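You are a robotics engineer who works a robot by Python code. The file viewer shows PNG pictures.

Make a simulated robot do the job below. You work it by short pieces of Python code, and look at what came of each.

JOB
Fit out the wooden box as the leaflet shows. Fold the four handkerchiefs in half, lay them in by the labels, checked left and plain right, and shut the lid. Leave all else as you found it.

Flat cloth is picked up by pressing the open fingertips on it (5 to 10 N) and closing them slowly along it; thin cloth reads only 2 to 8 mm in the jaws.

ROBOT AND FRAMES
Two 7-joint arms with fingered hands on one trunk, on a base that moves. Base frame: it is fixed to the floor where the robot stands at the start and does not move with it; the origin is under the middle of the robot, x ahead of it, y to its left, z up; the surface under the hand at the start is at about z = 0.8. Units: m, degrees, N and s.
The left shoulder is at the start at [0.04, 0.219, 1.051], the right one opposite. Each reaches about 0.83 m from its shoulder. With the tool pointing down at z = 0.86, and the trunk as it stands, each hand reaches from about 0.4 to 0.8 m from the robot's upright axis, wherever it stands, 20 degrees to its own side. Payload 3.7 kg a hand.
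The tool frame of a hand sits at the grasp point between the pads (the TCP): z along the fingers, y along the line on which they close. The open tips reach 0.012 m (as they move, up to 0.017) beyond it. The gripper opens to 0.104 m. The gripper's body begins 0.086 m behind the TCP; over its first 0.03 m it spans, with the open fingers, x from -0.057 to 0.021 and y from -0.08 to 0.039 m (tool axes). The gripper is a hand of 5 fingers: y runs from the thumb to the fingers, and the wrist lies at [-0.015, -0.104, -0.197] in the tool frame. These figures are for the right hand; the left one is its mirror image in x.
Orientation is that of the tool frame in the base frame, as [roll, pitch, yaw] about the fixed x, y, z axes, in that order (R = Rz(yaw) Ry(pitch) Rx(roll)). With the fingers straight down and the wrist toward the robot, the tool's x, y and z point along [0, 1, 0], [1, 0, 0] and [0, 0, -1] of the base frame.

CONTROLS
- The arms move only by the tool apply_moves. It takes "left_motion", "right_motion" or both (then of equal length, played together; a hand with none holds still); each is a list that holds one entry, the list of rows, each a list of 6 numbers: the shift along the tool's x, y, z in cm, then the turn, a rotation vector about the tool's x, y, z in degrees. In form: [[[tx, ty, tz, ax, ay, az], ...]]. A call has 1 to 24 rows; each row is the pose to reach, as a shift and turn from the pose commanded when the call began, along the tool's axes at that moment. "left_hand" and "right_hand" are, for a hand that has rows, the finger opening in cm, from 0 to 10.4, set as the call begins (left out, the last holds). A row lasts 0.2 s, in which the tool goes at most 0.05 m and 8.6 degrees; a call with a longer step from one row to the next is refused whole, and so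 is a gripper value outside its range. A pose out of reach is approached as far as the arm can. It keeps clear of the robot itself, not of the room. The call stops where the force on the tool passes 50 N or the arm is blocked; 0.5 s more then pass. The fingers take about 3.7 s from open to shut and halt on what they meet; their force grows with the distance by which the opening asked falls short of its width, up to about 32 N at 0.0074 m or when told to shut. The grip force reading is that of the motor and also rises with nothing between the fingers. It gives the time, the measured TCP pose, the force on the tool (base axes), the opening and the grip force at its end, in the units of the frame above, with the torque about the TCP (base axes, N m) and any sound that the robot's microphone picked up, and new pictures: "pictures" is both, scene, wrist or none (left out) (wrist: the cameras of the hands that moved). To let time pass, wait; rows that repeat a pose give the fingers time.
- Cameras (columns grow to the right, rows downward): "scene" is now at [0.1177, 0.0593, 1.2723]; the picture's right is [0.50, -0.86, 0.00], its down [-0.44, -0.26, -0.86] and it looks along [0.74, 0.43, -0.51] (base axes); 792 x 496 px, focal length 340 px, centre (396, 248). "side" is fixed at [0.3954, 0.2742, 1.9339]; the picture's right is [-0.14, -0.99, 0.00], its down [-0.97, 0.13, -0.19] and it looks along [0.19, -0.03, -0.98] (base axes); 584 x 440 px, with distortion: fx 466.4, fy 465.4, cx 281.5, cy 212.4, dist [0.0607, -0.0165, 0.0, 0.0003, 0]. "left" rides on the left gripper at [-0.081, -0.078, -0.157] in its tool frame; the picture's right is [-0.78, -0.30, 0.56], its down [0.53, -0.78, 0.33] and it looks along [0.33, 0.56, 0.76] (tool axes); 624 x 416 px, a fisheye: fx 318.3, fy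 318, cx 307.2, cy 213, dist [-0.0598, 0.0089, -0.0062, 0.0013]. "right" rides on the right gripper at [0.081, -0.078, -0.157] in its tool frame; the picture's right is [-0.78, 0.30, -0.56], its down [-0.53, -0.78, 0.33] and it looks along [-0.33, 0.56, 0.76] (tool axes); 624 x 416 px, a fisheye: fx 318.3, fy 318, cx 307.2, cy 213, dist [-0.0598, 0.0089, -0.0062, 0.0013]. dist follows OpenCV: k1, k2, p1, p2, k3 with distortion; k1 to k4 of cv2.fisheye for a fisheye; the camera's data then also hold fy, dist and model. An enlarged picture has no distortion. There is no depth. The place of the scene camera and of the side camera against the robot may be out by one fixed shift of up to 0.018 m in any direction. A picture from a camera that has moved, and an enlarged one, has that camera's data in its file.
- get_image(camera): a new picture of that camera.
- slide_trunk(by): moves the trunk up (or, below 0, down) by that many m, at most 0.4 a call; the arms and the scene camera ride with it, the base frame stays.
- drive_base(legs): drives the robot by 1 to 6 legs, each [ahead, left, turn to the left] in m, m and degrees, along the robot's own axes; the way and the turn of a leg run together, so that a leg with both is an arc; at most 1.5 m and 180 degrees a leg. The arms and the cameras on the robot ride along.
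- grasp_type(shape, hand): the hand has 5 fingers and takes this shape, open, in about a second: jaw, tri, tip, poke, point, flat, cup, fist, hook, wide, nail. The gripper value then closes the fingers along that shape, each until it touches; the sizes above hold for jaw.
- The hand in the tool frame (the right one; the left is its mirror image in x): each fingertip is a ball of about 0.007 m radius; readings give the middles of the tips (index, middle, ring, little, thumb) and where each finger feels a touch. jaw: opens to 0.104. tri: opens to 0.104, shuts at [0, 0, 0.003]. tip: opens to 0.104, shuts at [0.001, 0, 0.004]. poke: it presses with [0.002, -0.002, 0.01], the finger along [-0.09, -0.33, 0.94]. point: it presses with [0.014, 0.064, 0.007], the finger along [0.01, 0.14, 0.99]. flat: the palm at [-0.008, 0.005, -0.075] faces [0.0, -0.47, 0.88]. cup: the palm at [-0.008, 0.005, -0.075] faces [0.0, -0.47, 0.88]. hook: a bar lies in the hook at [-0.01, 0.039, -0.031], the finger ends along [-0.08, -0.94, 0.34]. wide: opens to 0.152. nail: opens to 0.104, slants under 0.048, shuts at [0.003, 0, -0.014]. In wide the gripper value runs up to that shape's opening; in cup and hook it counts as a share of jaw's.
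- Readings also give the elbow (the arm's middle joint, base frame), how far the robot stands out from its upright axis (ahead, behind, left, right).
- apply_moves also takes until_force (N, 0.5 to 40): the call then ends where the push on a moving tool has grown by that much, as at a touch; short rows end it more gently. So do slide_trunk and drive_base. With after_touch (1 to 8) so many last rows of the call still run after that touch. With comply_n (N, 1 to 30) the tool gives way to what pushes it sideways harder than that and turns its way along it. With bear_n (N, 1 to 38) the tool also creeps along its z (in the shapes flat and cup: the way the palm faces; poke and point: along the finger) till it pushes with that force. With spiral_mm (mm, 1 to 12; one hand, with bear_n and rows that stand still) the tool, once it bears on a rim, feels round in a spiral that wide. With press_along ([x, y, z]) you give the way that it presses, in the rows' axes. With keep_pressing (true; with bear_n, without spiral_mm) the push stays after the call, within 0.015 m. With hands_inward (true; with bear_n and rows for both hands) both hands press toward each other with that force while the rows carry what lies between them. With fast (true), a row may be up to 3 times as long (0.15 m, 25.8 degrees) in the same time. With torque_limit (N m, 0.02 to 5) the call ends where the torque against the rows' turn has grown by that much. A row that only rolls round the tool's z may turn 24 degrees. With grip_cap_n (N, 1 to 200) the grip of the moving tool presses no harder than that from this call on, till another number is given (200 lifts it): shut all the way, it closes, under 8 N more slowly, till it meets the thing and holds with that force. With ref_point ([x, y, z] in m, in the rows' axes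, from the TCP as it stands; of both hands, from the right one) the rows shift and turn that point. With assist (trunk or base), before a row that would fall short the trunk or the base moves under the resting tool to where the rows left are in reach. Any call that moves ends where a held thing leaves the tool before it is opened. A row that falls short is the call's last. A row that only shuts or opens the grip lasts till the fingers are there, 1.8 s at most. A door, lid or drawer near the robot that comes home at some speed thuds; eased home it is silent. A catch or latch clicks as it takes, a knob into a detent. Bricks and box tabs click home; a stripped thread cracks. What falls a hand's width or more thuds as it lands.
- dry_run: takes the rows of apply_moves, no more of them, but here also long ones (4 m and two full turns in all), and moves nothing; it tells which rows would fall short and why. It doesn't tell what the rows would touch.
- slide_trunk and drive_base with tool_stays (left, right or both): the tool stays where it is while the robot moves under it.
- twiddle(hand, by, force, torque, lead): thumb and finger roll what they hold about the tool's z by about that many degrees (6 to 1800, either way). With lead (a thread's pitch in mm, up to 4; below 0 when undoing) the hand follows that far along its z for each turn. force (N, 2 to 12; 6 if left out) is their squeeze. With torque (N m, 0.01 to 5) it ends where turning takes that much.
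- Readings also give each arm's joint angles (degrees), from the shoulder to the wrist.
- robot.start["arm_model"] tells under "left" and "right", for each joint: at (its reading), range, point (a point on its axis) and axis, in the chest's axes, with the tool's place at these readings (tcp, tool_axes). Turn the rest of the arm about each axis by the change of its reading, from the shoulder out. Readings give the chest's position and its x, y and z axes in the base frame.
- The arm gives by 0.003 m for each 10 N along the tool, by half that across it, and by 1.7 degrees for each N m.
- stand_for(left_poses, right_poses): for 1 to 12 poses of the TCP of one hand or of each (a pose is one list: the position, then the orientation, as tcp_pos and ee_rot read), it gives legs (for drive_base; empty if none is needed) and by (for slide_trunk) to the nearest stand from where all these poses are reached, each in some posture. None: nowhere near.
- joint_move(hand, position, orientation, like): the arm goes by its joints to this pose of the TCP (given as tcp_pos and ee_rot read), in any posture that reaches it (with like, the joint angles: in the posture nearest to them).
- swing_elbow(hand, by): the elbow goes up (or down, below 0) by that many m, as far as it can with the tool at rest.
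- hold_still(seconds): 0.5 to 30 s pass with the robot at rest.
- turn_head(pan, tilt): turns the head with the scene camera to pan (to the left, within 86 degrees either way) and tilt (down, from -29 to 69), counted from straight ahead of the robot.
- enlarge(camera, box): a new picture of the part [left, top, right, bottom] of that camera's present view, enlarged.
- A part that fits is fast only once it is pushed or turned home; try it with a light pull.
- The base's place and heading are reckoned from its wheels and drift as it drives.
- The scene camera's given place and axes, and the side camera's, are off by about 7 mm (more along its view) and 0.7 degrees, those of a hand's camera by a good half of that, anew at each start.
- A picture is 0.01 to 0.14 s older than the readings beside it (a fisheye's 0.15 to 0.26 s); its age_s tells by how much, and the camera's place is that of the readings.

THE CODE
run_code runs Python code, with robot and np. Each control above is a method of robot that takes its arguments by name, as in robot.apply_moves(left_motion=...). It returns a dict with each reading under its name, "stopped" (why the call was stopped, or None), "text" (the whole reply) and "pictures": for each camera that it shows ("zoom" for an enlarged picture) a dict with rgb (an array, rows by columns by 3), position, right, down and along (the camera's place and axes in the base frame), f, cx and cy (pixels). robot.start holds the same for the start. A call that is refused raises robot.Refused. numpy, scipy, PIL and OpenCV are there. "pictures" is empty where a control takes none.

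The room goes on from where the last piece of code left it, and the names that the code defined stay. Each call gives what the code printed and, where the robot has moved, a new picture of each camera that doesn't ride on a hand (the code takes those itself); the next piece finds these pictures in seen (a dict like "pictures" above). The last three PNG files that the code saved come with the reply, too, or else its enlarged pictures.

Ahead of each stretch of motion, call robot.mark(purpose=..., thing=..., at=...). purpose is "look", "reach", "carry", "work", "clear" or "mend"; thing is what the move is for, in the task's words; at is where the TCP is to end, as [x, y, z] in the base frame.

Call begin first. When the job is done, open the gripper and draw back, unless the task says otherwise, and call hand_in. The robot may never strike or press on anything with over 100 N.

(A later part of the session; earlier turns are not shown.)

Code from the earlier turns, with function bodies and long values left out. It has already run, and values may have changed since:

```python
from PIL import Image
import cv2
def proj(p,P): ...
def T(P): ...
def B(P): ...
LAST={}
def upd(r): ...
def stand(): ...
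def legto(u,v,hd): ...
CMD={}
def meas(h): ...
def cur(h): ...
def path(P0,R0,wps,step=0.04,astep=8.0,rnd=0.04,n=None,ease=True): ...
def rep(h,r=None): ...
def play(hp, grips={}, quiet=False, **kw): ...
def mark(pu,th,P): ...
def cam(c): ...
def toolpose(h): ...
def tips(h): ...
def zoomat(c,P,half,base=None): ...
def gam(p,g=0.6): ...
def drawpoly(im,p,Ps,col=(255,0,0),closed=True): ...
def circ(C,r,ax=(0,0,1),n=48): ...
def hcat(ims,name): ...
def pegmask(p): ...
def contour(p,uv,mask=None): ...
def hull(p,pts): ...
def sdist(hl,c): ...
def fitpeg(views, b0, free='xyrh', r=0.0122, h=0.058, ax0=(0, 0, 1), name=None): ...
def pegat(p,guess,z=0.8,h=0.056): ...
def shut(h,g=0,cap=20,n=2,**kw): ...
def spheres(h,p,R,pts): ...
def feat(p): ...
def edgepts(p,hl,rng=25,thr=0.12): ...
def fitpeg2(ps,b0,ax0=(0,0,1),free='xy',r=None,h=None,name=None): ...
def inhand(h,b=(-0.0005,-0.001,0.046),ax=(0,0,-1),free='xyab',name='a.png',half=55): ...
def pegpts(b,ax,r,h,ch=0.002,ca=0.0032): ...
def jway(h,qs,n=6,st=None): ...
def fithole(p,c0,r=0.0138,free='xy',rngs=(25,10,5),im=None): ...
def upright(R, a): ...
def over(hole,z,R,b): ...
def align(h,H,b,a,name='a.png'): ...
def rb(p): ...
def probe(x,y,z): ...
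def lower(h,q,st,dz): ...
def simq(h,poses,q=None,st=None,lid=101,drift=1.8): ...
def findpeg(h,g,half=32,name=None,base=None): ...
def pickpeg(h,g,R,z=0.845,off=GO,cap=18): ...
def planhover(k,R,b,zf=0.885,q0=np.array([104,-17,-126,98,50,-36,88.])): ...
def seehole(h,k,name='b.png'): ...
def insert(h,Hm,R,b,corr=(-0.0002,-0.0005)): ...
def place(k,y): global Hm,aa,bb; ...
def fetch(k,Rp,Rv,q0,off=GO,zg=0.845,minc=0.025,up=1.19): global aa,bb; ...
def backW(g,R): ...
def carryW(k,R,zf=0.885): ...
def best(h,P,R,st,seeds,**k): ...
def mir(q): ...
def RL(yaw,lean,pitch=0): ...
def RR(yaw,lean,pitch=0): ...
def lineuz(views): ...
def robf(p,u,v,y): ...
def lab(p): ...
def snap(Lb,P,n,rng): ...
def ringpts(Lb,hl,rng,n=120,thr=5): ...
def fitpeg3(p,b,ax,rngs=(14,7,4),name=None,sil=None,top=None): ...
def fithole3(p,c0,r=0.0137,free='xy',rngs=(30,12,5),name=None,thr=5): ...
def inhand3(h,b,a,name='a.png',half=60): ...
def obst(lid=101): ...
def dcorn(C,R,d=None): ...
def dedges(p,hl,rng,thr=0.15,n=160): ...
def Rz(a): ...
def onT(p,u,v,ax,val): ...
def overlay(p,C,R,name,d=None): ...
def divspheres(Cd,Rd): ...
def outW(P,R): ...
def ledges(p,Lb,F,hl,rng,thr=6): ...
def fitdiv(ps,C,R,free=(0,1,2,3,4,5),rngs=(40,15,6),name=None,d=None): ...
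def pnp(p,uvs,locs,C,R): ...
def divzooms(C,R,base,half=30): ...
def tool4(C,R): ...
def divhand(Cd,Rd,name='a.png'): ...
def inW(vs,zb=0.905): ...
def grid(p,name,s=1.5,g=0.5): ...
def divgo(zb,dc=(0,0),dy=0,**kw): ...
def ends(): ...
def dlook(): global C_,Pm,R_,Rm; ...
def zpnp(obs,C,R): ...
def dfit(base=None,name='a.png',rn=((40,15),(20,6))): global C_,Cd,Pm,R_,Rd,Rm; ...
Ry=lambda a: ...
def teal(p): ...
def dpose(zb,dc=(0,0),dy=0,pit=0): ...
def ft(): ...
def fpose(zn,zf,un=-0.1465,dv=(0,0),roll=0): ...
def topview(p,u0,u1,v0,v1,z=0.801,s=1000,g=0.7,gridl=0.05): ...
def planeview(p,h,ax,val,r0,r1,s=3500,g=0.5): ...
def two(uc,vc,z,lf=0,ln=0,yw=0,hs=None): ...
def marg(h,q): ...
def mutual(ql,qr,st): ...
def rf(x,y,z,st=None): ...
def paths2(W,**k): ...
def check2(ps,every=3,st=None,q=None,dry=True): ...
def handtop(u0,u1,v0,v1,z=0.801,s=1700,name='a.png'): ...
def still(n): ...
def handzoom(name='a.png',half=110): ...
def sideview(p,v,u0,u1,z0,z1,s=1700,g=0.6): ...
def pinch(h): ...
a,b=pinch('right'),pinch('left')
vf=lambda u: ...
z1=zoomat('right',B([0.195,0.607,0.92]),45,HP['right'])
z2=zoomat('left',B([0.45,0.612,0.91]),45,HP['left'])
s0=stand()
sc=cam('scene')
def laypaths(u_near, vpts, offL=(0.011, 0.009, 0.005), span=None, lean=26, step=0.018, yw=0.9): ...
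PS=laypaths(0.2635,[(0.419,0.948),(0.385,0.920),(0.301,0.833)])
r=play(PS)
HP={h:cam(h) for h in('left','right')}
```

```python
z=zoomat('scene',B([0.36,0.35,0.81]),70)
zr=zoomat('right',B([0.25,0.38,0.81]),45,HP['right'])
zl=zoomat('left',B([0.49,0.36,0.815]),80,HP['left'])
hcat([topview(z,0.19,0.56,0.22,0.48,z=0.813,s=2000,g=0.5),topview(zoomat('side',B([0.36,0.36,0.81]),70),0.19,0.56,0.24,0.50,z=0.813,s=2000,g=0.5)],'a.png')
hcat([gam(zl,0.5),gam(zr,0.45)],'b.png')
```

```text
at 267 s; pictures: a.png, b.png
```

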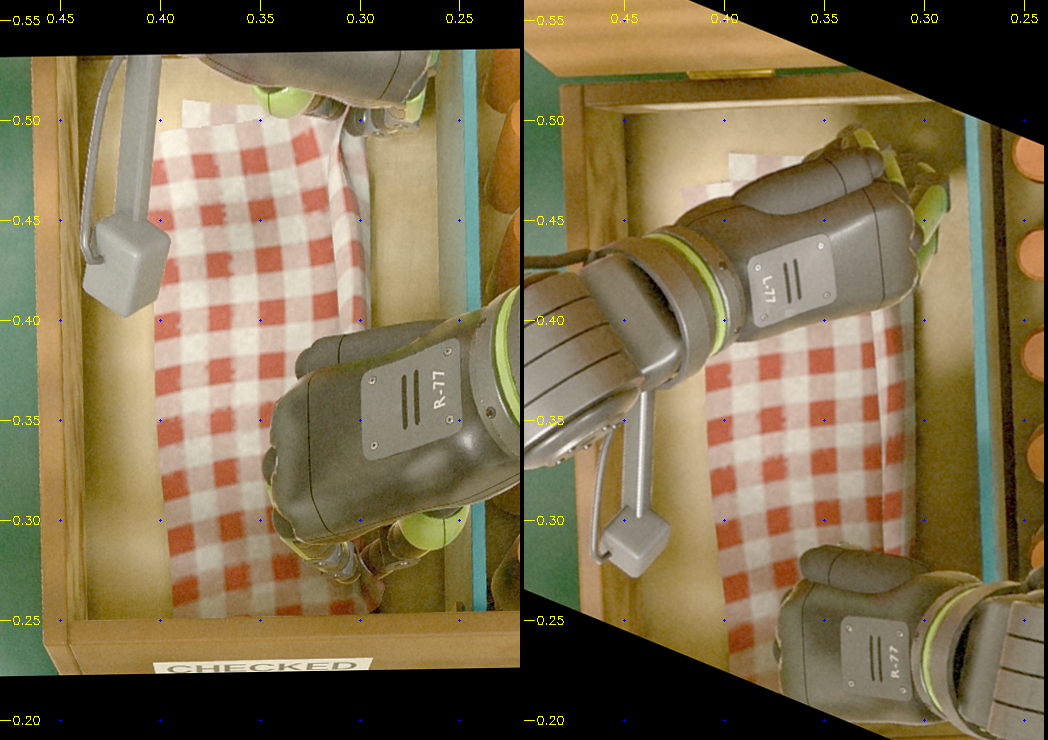

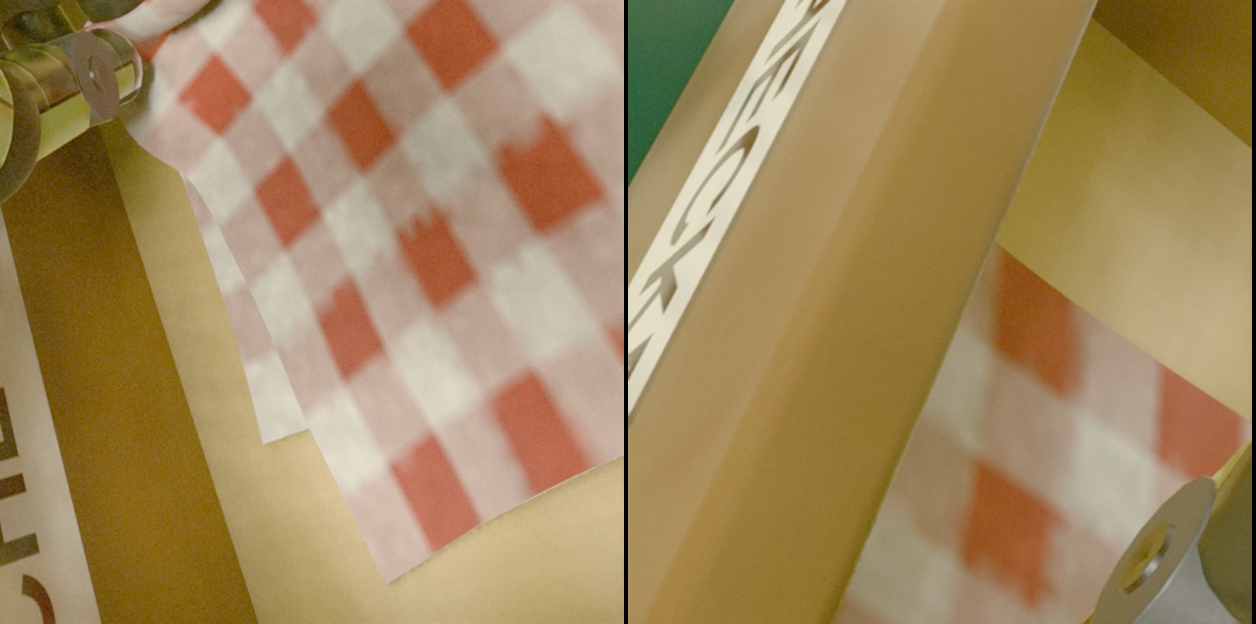

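```python
SPAN=pinch('left')[0]-pinch('right')[0]
PS=laypaths(0.2655,[(0.35,0.893),(0.41,0.947),(0.437,0.945)],step=0.03,span=SPAN)
mark('mend','even the layers of the red-checked handkerchief',PS['left'][-1][0])
r=play(PS,quiet=True)
HP={h:cam(h) for h in('left','right')}; im0=[gam(HP['left'],0.6),gam(HP['right'],0.6)]
PS=laypaths(0.2655,[(0.423,0.928),(0.337,0.840),(0.300,0.830)],span=SPAN)
mark('carry','red-checked handkerchief',PS['left'][-1][0])
r=play(PS)
HP={h:cam(h) for h in('left','right')}
hcat(im0,'a.png')
def boxtop(v0,v1,name='b.png',z=0.813,hands=('left',)):
    zc=zoomat('scene',B([0.37,(v0+v1)/2,0.81]),100)
    hcat([topview(cam(h),0.19,0.56,v0,v1,z=z,s=1700,g=0.5) for h in hands]+[topview(zc,0.19,0.56,v0,v1,z=z,s=1700,g=0.55),topview(robot.enlarge(camera='side',box=[130,220,420,440])['pictures']['zoom'],0.17,0.54,v0+0.015,v1+0.015,z=z,s=1700,g=0.55)],name)
boxtop(0.23,0.47)
```

```text
left P [0.4908 0.3182 0.8378] yaw -89.2 z [ 0.437  0.007 -0.9  ] F [-2.   0.8  0.6] w 0.0038 g 9.9 q [ 52.  16. -72.  78.  55. -44. -42.] el [0.241 0.658 1.045] le0.359 li0.014 wa0.390 ch0.131 cz 1.231
right P [0.2675 0.3078 0.8321] yaw 91.1 z [ 0.002  0.002 -1.   ] F [ 0.4 -0.  -0.3] w 0.0 g 11.7 q [  69.   46. -107.  118.   71.  -34.  -18.] el [ 0.22  -0.061  1.14 ] le0.270 li0.202 wa0.573 ch0.116 cz 1.231
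   > left joints allow a turn about the tool's z of: [100.0, -70.0]
   > right joints allow a turn about the tool's z of: [110.0, -210.0]
at 273 s; pictures: scene, side, a.png, b.png
```

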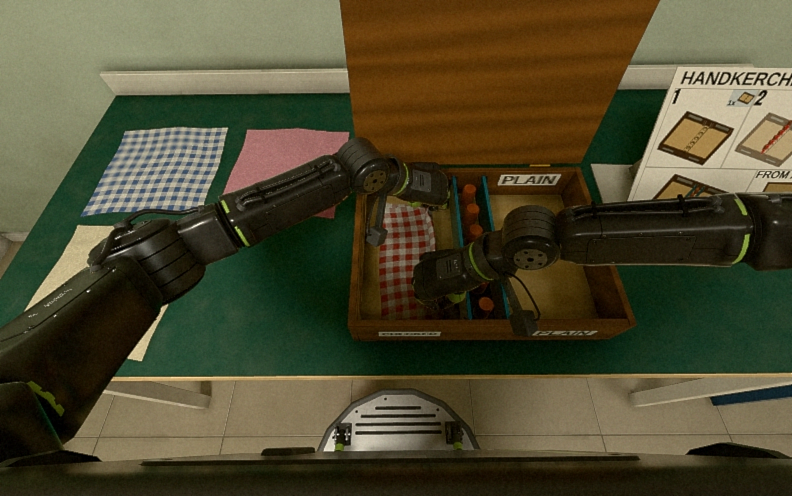

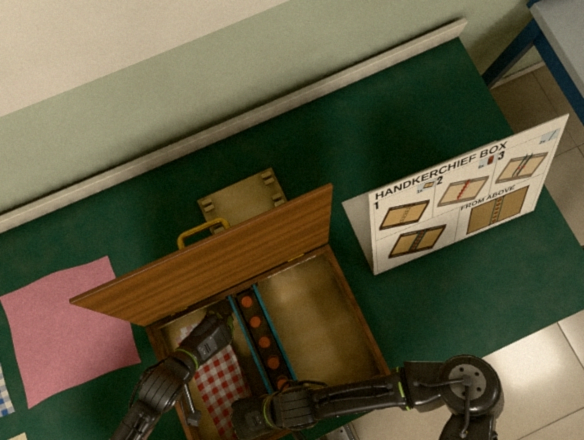

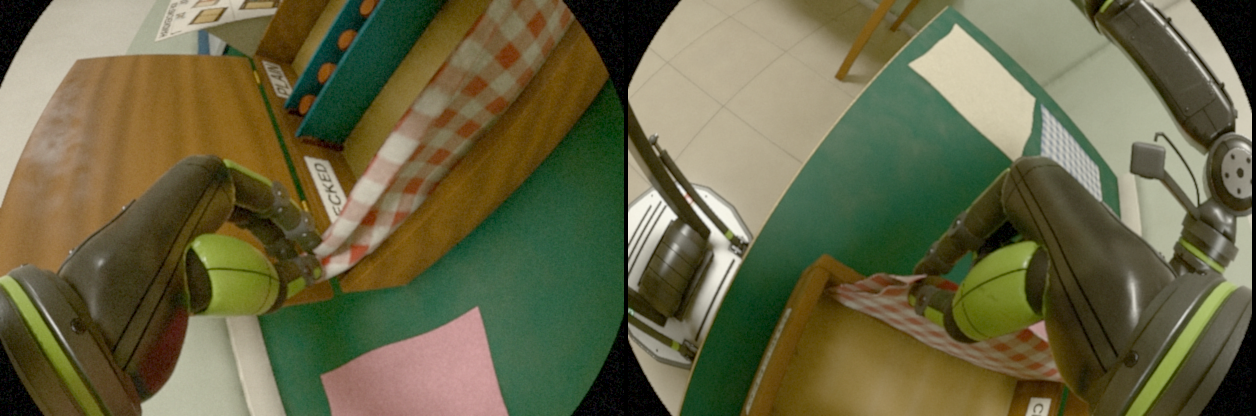

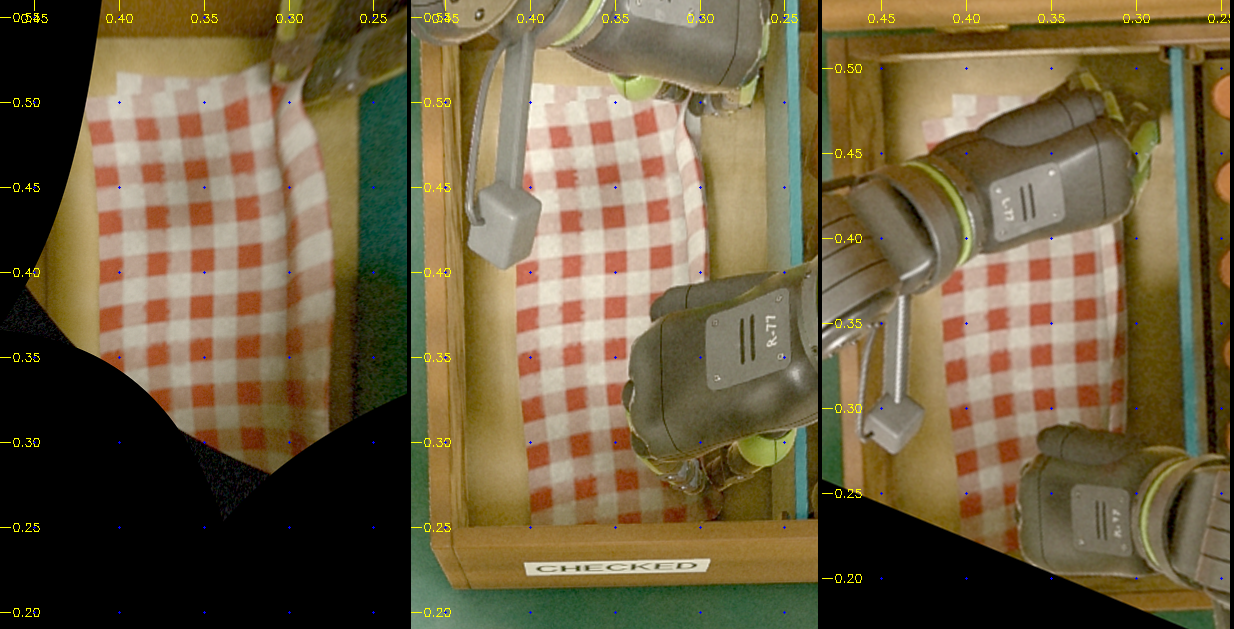

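```python
mark('clear','red-checked handkerchief',cur('left')[0]+[0,0,0.1])
ds=np.array([[0,0.001,0],[0,0.002,0],[0,0.003,0.001],[0,0.003,0.008],[0,0.003,0.025],[0,0.004,0.05],[0,0.008,0.075],[0,0.015,0.095]])
r=play({h:[(cur(h)[0]+d,cur(h)[1]) for d in ds] for h in('left','right')},{'left':2.0,'right':2.0})
HP={h:cam(h) for h in('left','right')}
hcat([gam(HP['left'],0.6),gam(HP['right'],0.6)],'a.png')
boxtop(0.23,0.47)
```

```text
left P [0.4912 0.3331 0.9325] yaw -89.2 z [ 0.437  0.006 -0.9  ] F [-1.6  0.2  0.4] w 0.0199 g 0.0 q [ 60.  20. -69.  90.  60. -54. -36.] el [0.259 0.684 1.085] le0.377 li0.032 wa0.391 ch0.155 cz 1.230
right P [0.2673 0.3227 0.9278] yaw 91.1 z [ 0.002  0.    -1.   ] F [ 0.2 -0.1  0. ] w 0.0203 g 0.1 q [  80.   46. -102.  127.   79.  -42.  -10.] el [ 0.232 -0.064  1.188] le0.290 li0.219 wa0.573 ch0.099 cz 1.230
   > left joints allow a turn about the tool's z of: [150.0, -70.0]
   > right joints allow a turn about the tool's z of: [140.0, -190.0]
at 276 s; pictures: scene, side, a.png, b.png
```

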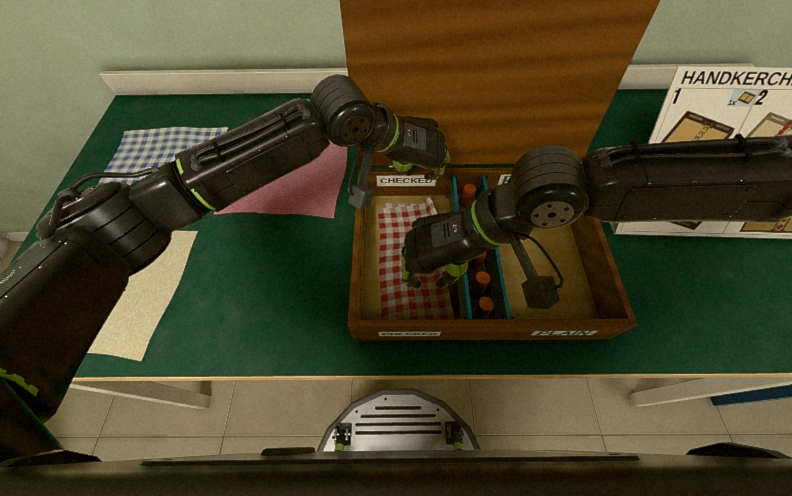

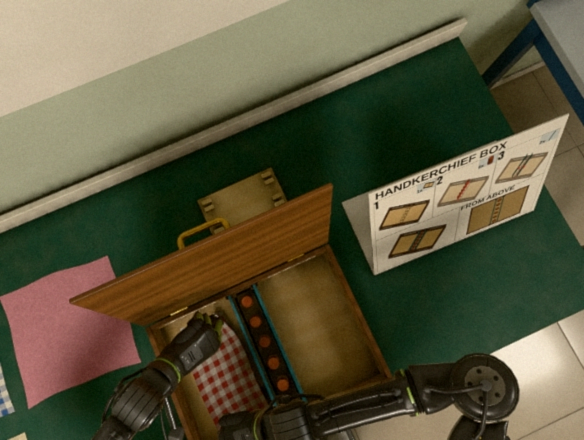

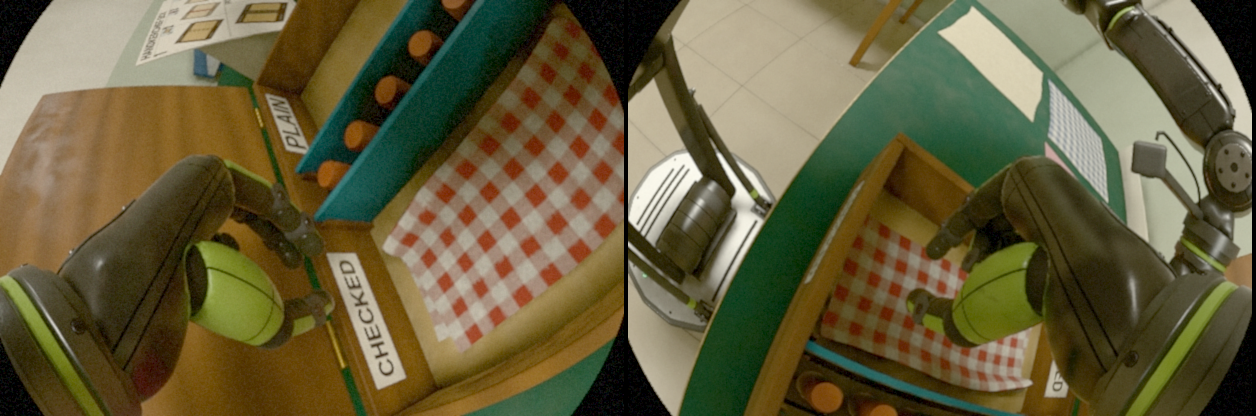

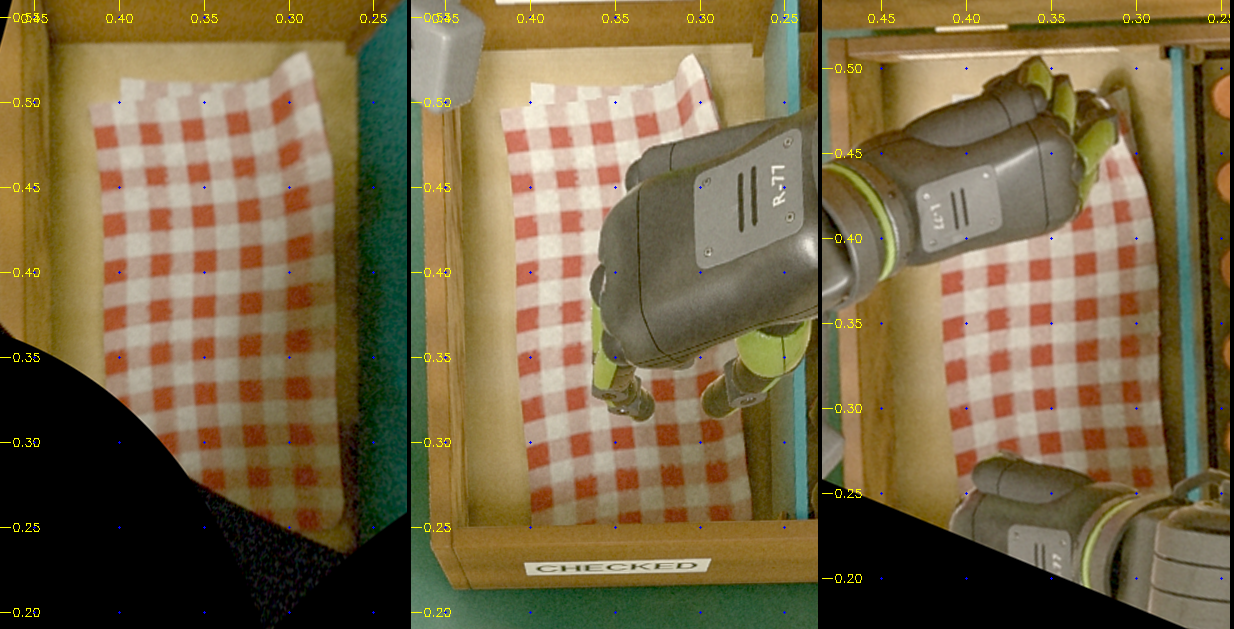

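```python
sc_box=sc
mark('reach','cream handkerchief',[0.44,0.82,0.93])
r=upd(robot.grasp_type(shape='tip',hand='left')); print(LAST['left_fingertips'],[T(t).round(3) for t in tips('left')])
s0=stand()
r=upd(robot.drive_base(legs=[legto(-0.088,0.868,s0[2])])); CMD.clear(); print(r['stopped'],stand())
rep('left');rep('right')
HP={}
handtop(0.13,0.5,0.75,1.11,z=0.800,s=1650)
Image.fromarray(topview(r['pictures']['scene'],0.1,0.82,0.42,1.15,z=0.8,s=1200)).save('b.png')
```

```text
[[-0.0003, 0.0583, 0.0031], [0.0097, -0.004, -0.0434], [0.0246, -0.0072, -0.0563], [0.0359, -0.0083, -0.0621], [0.0008, -0.0592, 0.002]] [array([0.493, 0.275, 0.929]), array([0.481, 0.337, 0.976]), array([0.488, 0.34 , 0.994]), array([0.496, 0.341, 1.004]), array([0.492, 0.392, 0.931])]
None (np.float64(-0.08208303811769556), np.float64(0.8588517071377161), np.float64(0.6674297998506491), np.float64(1.2304000000000002))
left P [0.4492 0.8226 0.9325] yaw -89.5 z [ 0.437  0.005 -0.9  ] F [-1.7  0.5  0.4] w 0.1015 g 0.0 q [ 60.  20. -69.  90.  60. -54. -36.] el [0.218 1.176 1.085] le0.867 li0.347 wa0.433 ch0.155 cz 1.230
right P [0.2254 0.8135 0.9275] yaw 90.8 z [ 0.002  0.002 -1.   ] F [ 0.2 -0.   0.1] w 0.0203 g 0.0 q [  80.   46. -102.  127.   79.  -42.  -10.] el [0.188 0.429 1.188] le0.582 li0.324 wa0.615 ch0.099 cz 1.230
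at 280 s; pictures: scene, side, a.png, b.png
```

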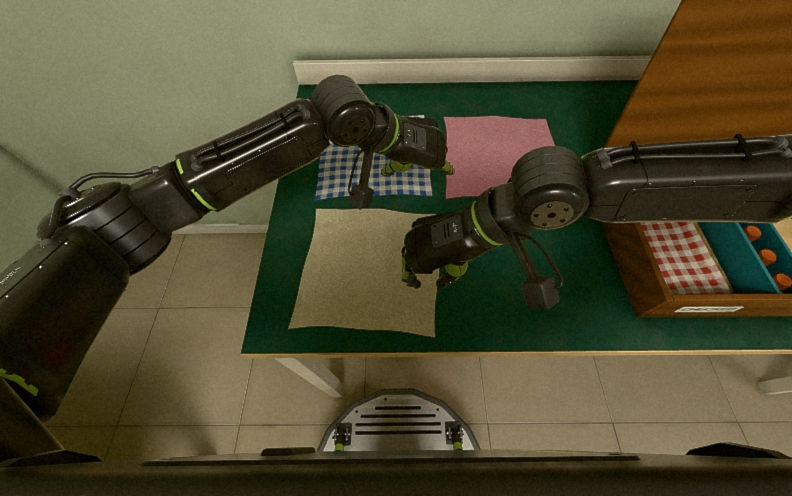

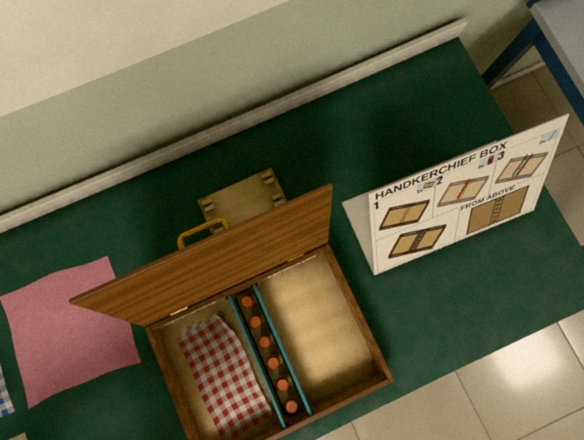

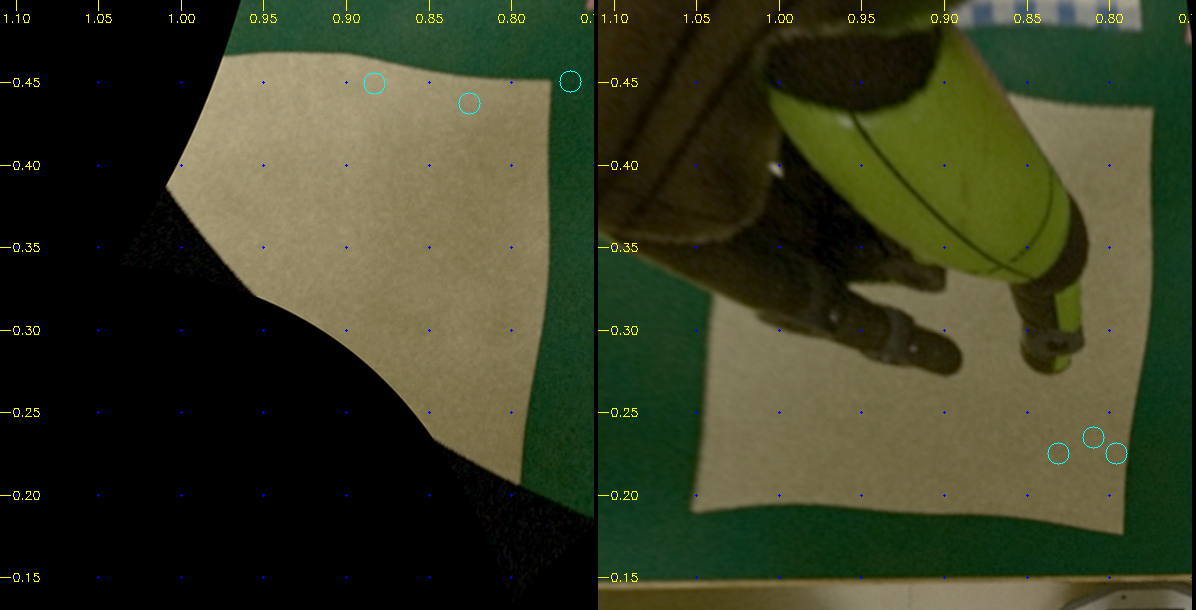

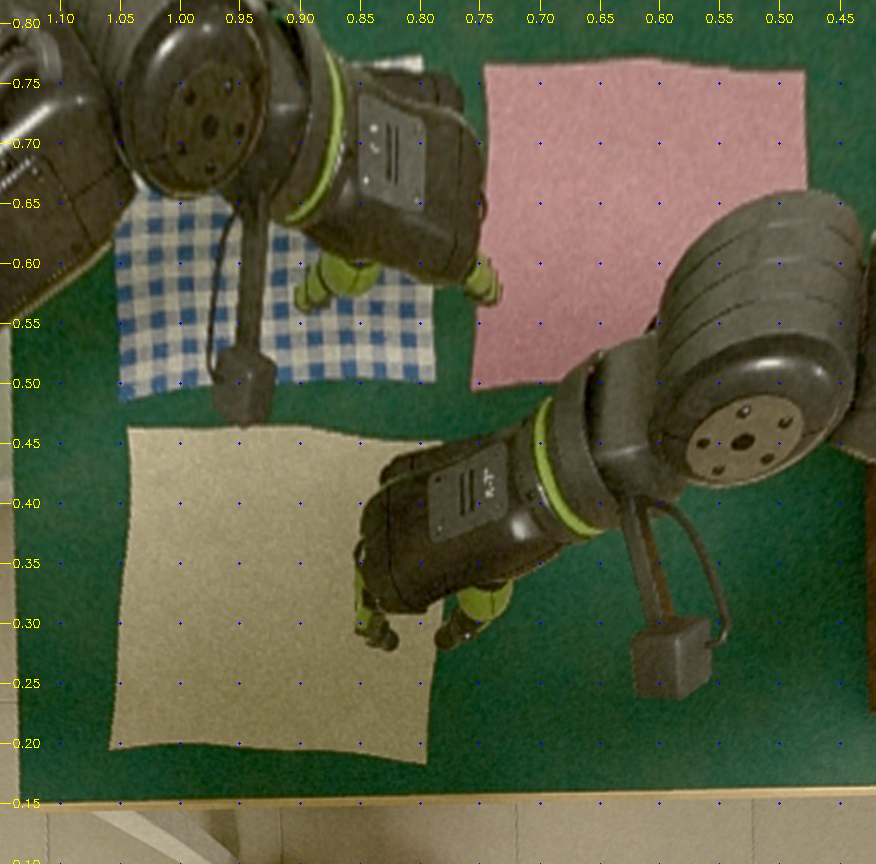

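```python
def hover(TL,TR,yw,n=None,hz=0.045,via=None):
    W={'left':[(np.r_[TL,0.813+hz],RL(-90+yw,0,1))],'right':[(np.r_[TR,0.810+hz],RR(90+yw,0,1))]}
    for h in (via or {}): W[h]=via[h]+W[h]
    return paths2(W,step=0.03,**({'n':n} if n else {}))
PS=hover([0.4465,0.910],[0.208,0.9275],-3.2,n=10)
qq=check2(PS,every=5,dry=False)
mark('reach','cream handkerchief',np.r_[0.4465,0.910,0.813])
r=play(PS,{'left':3.8,'right':3.8})
handtop(0.13,0.5,0.75,1.11,z=0.801,s=1650)
```

```text
4 l [59, 22, -67, 78, 79, -59, -52] e0.000 le0.911 li0.387 wa0.418 ch0.158 | r [69, 35, -98, 122, 63, -45, 3] e0.000 le0.597 li0.295 wa0.628 ch0.088 mu0.077
9 l [58, 19, -63, 61, 91, -69, -66] e0.000 le0.952 li0.426 wa0.389 ch0.151 | r [60, 25, -95, 115, 52, -48, 9] e0.000 le0.628 li0.290 wa0.630 ch0.087 mu0.115
min {'left': 'le0.874 li0.354 wa0.389 ch0.151', 'right': 'le0.582 li0.289 wa0.617 ch0.086'} mutual 0.048 err 0.0000
left P [0.4461 0.9111 0.8576] yaw -92.9 z [-0.003 -0.021 -1.   ] F [-0.3  0.1  0.1] w 0.0374 g 0.1 q [ 58.  19. -63.  61.  91. -69. -65.] el [0.215 1.172 1.078] le0.953 li0.426 wa0.390 ch0.151 cz 1.230
right P [0.2078 0.9288 0.8549] yaw 87.0 z [-0.003  0.014 -1.   ] F [ 0.3 -0.1  0. ] w 0.0385 g 0.0 q [  66.   24. -101.  115.   53.  -44.   13.] el [0.227 0.533 1.105] le0.633 li0.283 wa0.616 ch0.087 cz 1.230
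   > left joints allow a turn about the tool's z of: [40.0, -200.0]
   > right joints allow a turn about the tool's z of: [100.0, -190.0]
at 283 s; pictures: scene, side, a.png
```

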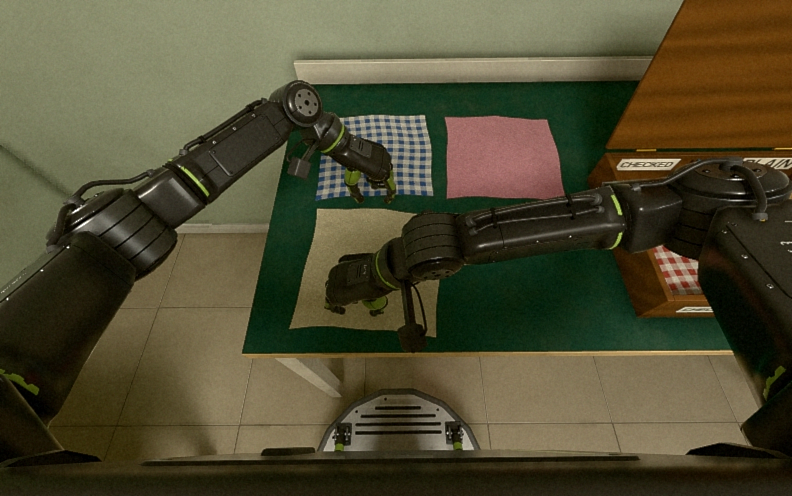

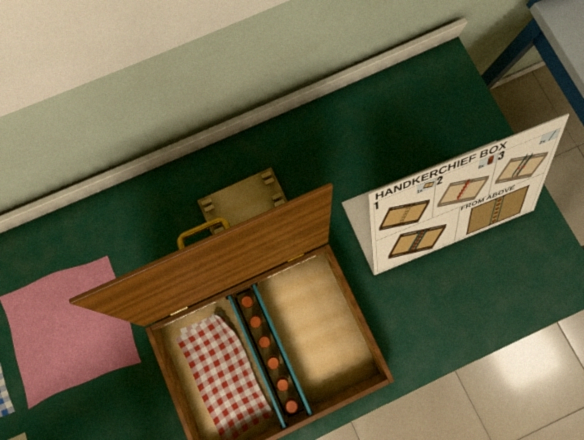

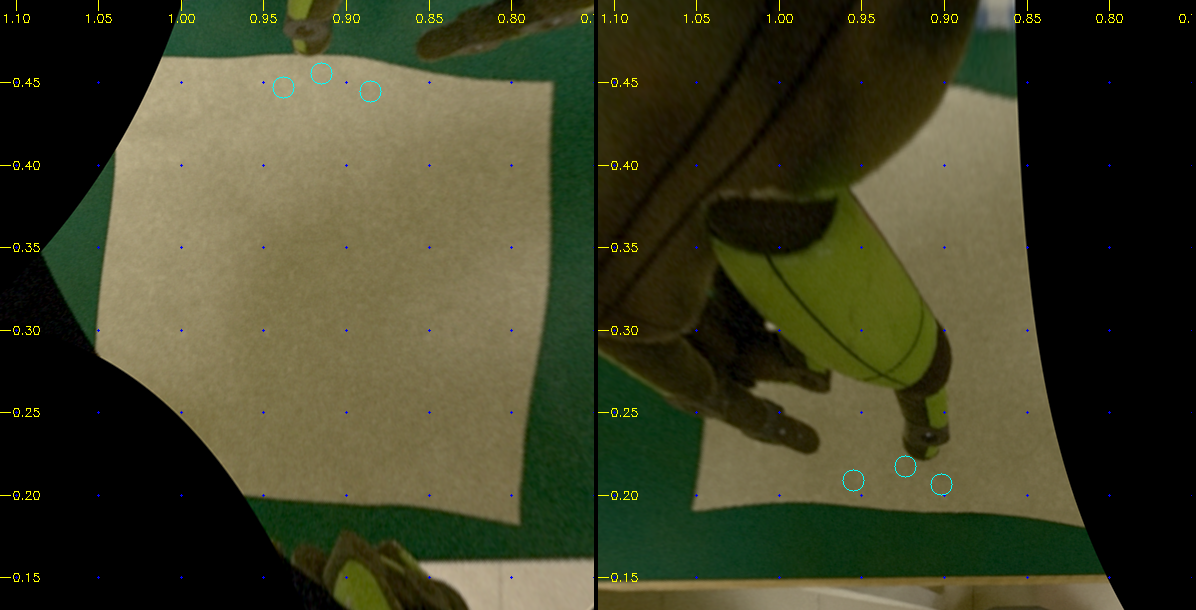

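```python
def press_pinch(dL=(0,0),dR=(0,0),zl=0.8150,zr=0.8118,name=''):
    W={}
    for h,d,z in(('left',dL,zl),('right',dR,zr)):
        P,R=cur(h); W[h]=[(np.r_[P[:2]+d,z+0.012],R),(np.r_[P[:2]+d,z],R)]
    mark('reach',name,W['left'][-1][0])
    play(paths2(W,step=0.02,rnd=0.005),quiet=True)
    for i in range(3):
        r=play(still(4 if i==0 else 2),bear_n=6,quiet=True)
        print('F',LAST['left_force'][2],LAST['right_force'][2],meas('left')[0],meas('right')[0])
        if min(LAST['left_force'][2],LAST['right_force'][2])>4.5: break
    else: return
    print([np.array(LAST[h+'_fingertips'])[[0,4]].tolist() for h in('left','right')])
    mark('work','pinch the '+name+' on its middle line',meas('left')[0])
    r=play(still(2),{'left':0,'right':0},bear_n=6,grip_cap_n=12)
    print([np.array(LAST[h+'_fingertips'])[[0,4]].tolist() for h in('left','right')])
press_pinch((0,-0.0005),(0,-0.001),name='cream handkerchief')
handzoom('b.png')
handtop(0.13,0.5,0.75,1.11,z=0.801,s=1650)
```

```text
F 6.3 7.7 [0.4467 0.9104 0.8132] [0.2075 0.9281 0.8105]
[[[0.0, 0.0259, 0.0039], [0.0003, -0.0282, 0.0031]], [[0.0001, 0.026, 0.0037], [-0.0014, -0.0269, 0.0036]]]
left P [0.4461 0.9113 0.8127] yaw -92.9 z [-0.003 -0.017 -1.   ] F [-2.2  2.8  5.7] w 0.0 g 12.4 q [ 55.  16. -64.  54.  91. -66. -72.] el [0.211 1.155 1.062] le0.951 li0.424 wa0.390 ch0.139 cz 1.230
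right P [0.2074 0.9269 0.8099] yaw 87.0 z [-0.003  0.011 -1.   ] F [-0.4 -3.1  4.8] w 0.0 g 11.9 q [  62.   24. -104.  110.   50.  -40.   11.] el [0.219 0.537 1.085] le0.635 li0.290 wa0.626 ch0.111 cz 1.230
   > left_mean force: [-1.93, 2.11, 4.5]
   > right_mean force: [0.3, -3.3, 5.36]
   > left joints allow a turn about the tool's z of: [30.0, -180.0]
   > right joints allow a turn about the tool's z of: [120.0, -190.0]
[[[-0.0029, -0.006, 0.0013], [0.0002, -0.0155, 0.0032]], [[0.0044, -0.0086, -0.0001], [-0.001, -0.0162, 0.003]]]
at 289 s; pictures: scene, side, b.png, a.png
```

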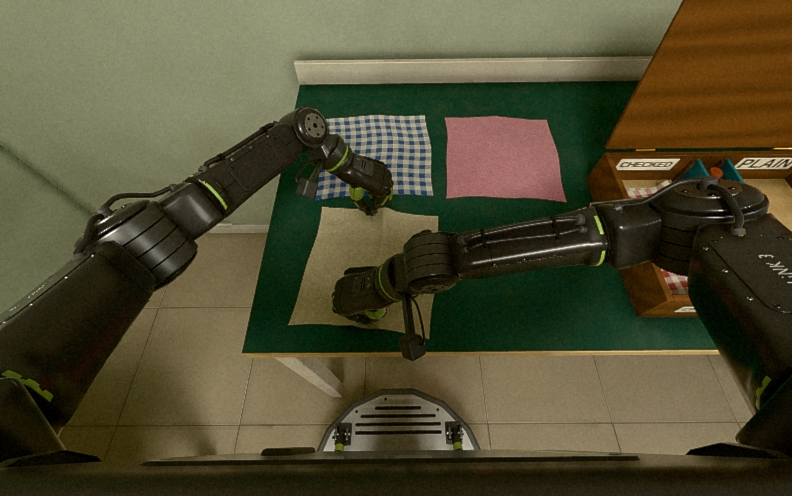

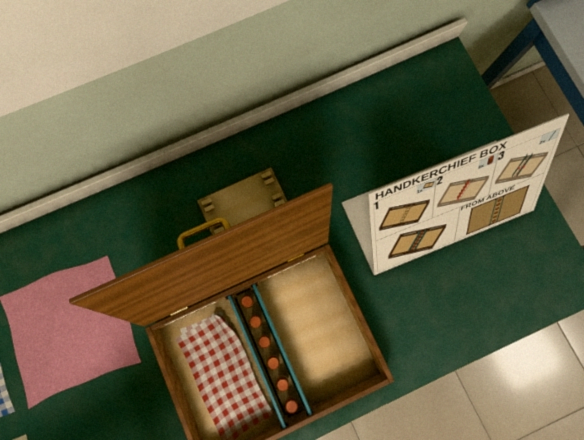

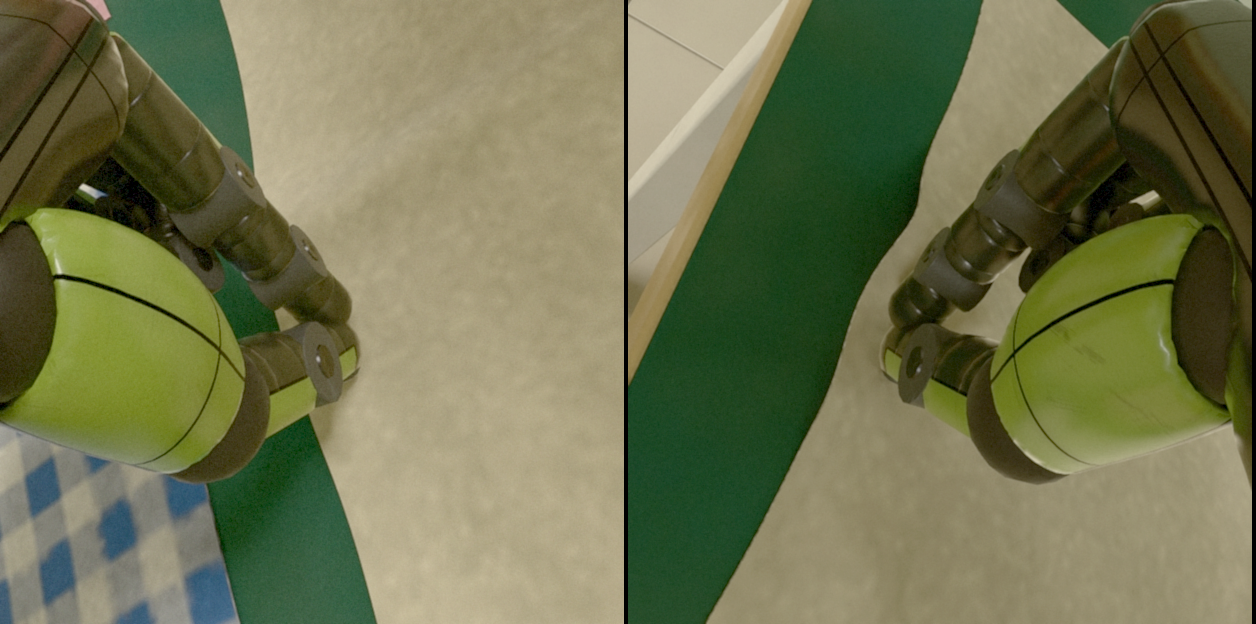

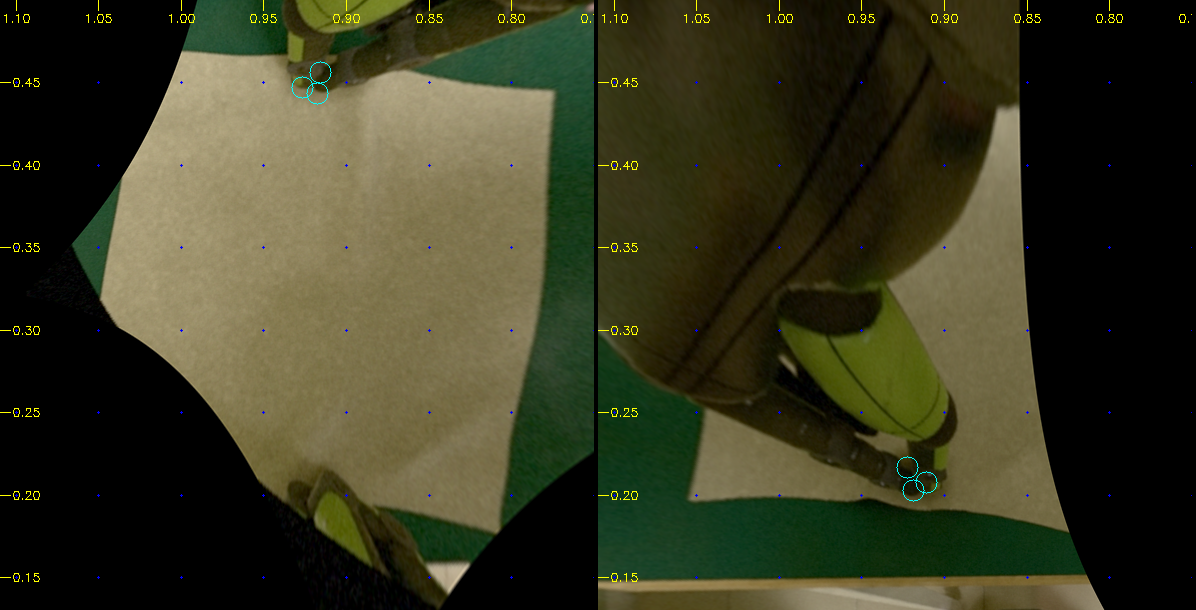

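```python
CMD.clear()
TL=np.array([0.445,0.905]); TR=np.array([0.213,0.9335]); yw=-5.5
RLp,RRp=RL(-90+yw,0,-2),RR(90+yw,0,-2)
mark('mend','pinch the cream handkerchief again',np.r_[TL,0.813])
W={'left':[(cur('left')[0]+[0,0,0.008],None),(np.r_[TL,0.826],RLp),(np.r_[TL,0.8155],RLp)],'right':[(cur('right')[0]+[0,0,0.008],None),(np.r_[TR,0.823],RRp),(np.r_[TR,0.8125],RRp)]}
PS={h:[(cur(h)[0]+[0,0,0.006],cur(h)[1])]+path(cur(h)[0]+[0,0,0.006],cur(h)[1],W[h][:2],n=7,step=0.004,astep=1,rnd=0.002)+[W[h][2]] for h in W}
r=play(PS,{'left':3.8,'right':3.8},quiet=True)
r=play(still(4),bear_n=8)
def tp(): print([np.array(LAST[h+'_fingertips'])[[0,4]].tolist() for h in('left','right')])
tp()
if min(LAST['left_force'][2],LAST['right_force'][2])>5:
    r=play(still(1),{'left':1.6,'right':1.6},bear_n=8); tp()
handzoom('b.png')
```

```text
left P [0.4448 0.9036 0.8132] yaw -95.5 z [ 0.007  0.022 -1.   ] F [-2.6  1.8  8.8] w 0.0357 g 0.0 q [ 56.  14. -65.  53.  89. -68. -72.] el [0.216 1.144 1.066] le0.940 li0.414 wa0.389 ch0.137 cz 1.230
right P [0.2139 0.9353 0.81  ] yaw 84.4 z [ 0.002 -0.016 -1.   ] F [ 0.9 -0.6  7.4] w 0.0374 g 0.1 q [  61.   21. -103.  108.   48.  -43.   14.] el [0.221 0.548 1.081] le0.644 li0.291 wa0.625 ch0.113 cz 1.230
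   > left_mean force: [-2.27, 0.47, 6.62]
   > right_mean force: [1.01, -0.1, 6.07]
   > right_touch: [[0.003, 0.0273, 0.0118], -, -, -, -]
   > left joints allow a turn about the tool's z of: [20.0, -180.0]
   > right joints allow a turn about the tool's z of: [110.0, -190.0]
[[[-0.0004, 0.0241, 0.0043], [0.0001, -0.0275, 0.003]], [[-0.0001, 0.0254, 0.0046], [0.0007, -0.0275, 0.0032]]]
left P [0.445  0.8999 0.814 ] yaw -95.5 z [ 0.009  0.02  -1.   ] F [-0.6 -3.8  6.3] w 0.0136 g 0.1 q [ 56.  14. -65.  53.  89. -67. -72.] el [0.216 1.143 1.066] le0.936 li0.410 wa0.389 ch0.136 cz 1.230
right P [0.2129 0.9347 0.8077] yaw 84.6 z [-0.002 -0.019 -1.   ] F [-1.4 -1.2 10.8] w 0.014 g 4.5 q [  61.   21. -103.  108.   48.  -43.   14.] el [0.221 0.549 1.08 ] le0.644 li0.291 wa0.625 ch0.113 cz 1.230
   > left_touch: [[-0.003, 0.0184, 0.0129], -, -, -, -]
   > right_touch: [[0.0045, 0.0068, 0.0094], -, -, -, -]
   > left joints allow a turn about the tool's z of: [20.0, -180.0]
   > right joints allow a turn about the tool's z of: [110.0, -180.0]
[[[0.0004, 0.0163, 0.0052], [-0.0003, -0.0168, 0.0037]], [[0.0021, 0.0069, 0.0017], [0.0002, -0.0083, -0.0002]]]
at 294 s; pictures: scene, side, b.png
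```

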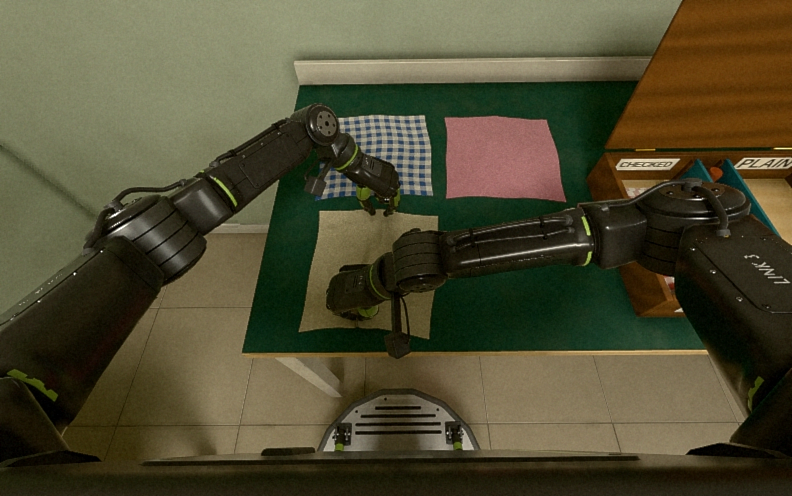

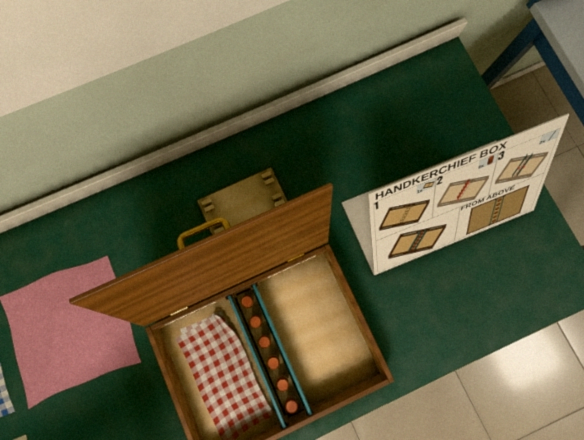

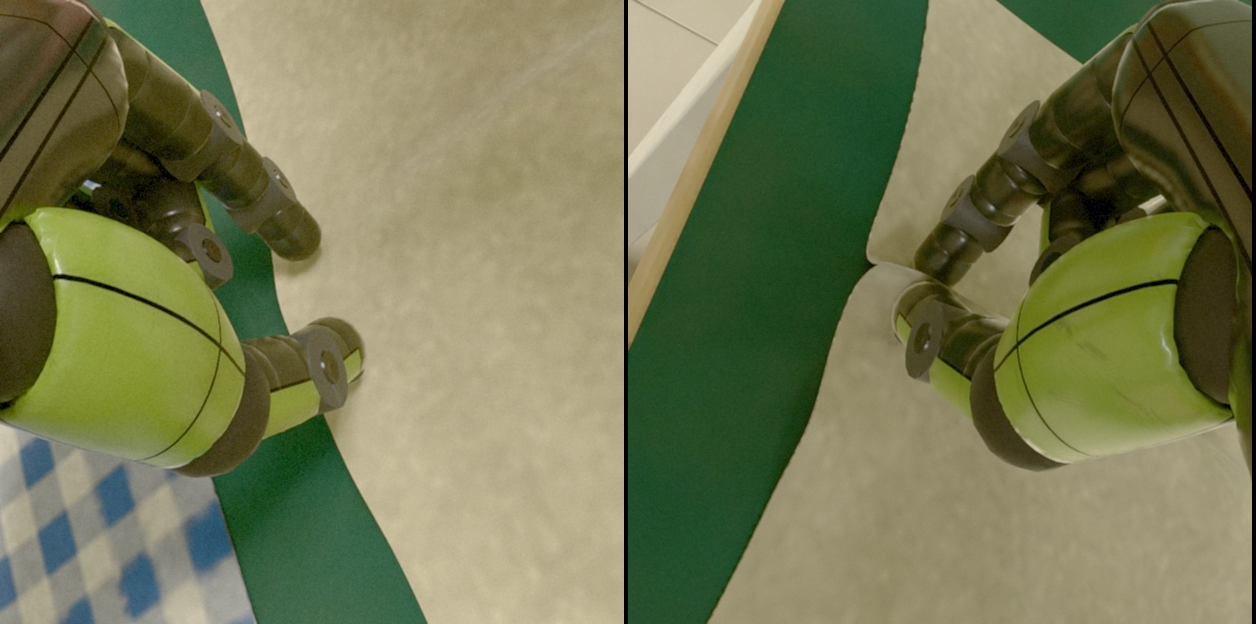

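```python
r=play(still(2),{'left':0,'right':0},bear_n=8,grip_cap_n=12); tp()
handzoom('b.png')
handtop(0.13,0.5,0.75,1.11,z=0.801,s=1650)
```

```text
left P [0.446  0.9028 0.8124] yaw -95.4 z [ 0.007  0.022 -1.   ] F [-0.7 -0.3  1.2] w 0.0053 g 12.2 q [ 56.  14. -65.  53.  89. -67. -72.] el [0.216 1.144 1.066] le0.940 li0.413 wa0.387 ch0.137 cz 1.230
right P [0.2134 0.9354 0.8091] yaw 84.6 z [-0.004 -0.022 -1.   ] F [-0.  -0.9  1.6] w 0.0084 g 11.8 q [  61.   21. -103.  108.   48.  -43.   14.] el [0.221 0.549 1.081] le0.644 li0.289 wa0.622 ch0.111 cz 1.230
   > left_mean force: [-0.16, -3.16, 4.94]
   > right_mean force: [-1.45, 0.37, 8.69]
   > left joints allow a turn about the tool's z of: [20.0, -180.0]
   > right joints allow a turn about the tool's z of: [110.0, -190.0]
   > stopped in row 2 (left hand): the held thing left the tool; the commanded pose is now the measured one
[[[-0.0015, 0.0107, 0.0032], [-0.0001, 0.0003, 0.0017]], [[0.0022, 0.0055, 0.0032], [0.0016, -0.0086, 0.0025]]]
at 296 s; pictures: scene, side, b.png, a.png
```

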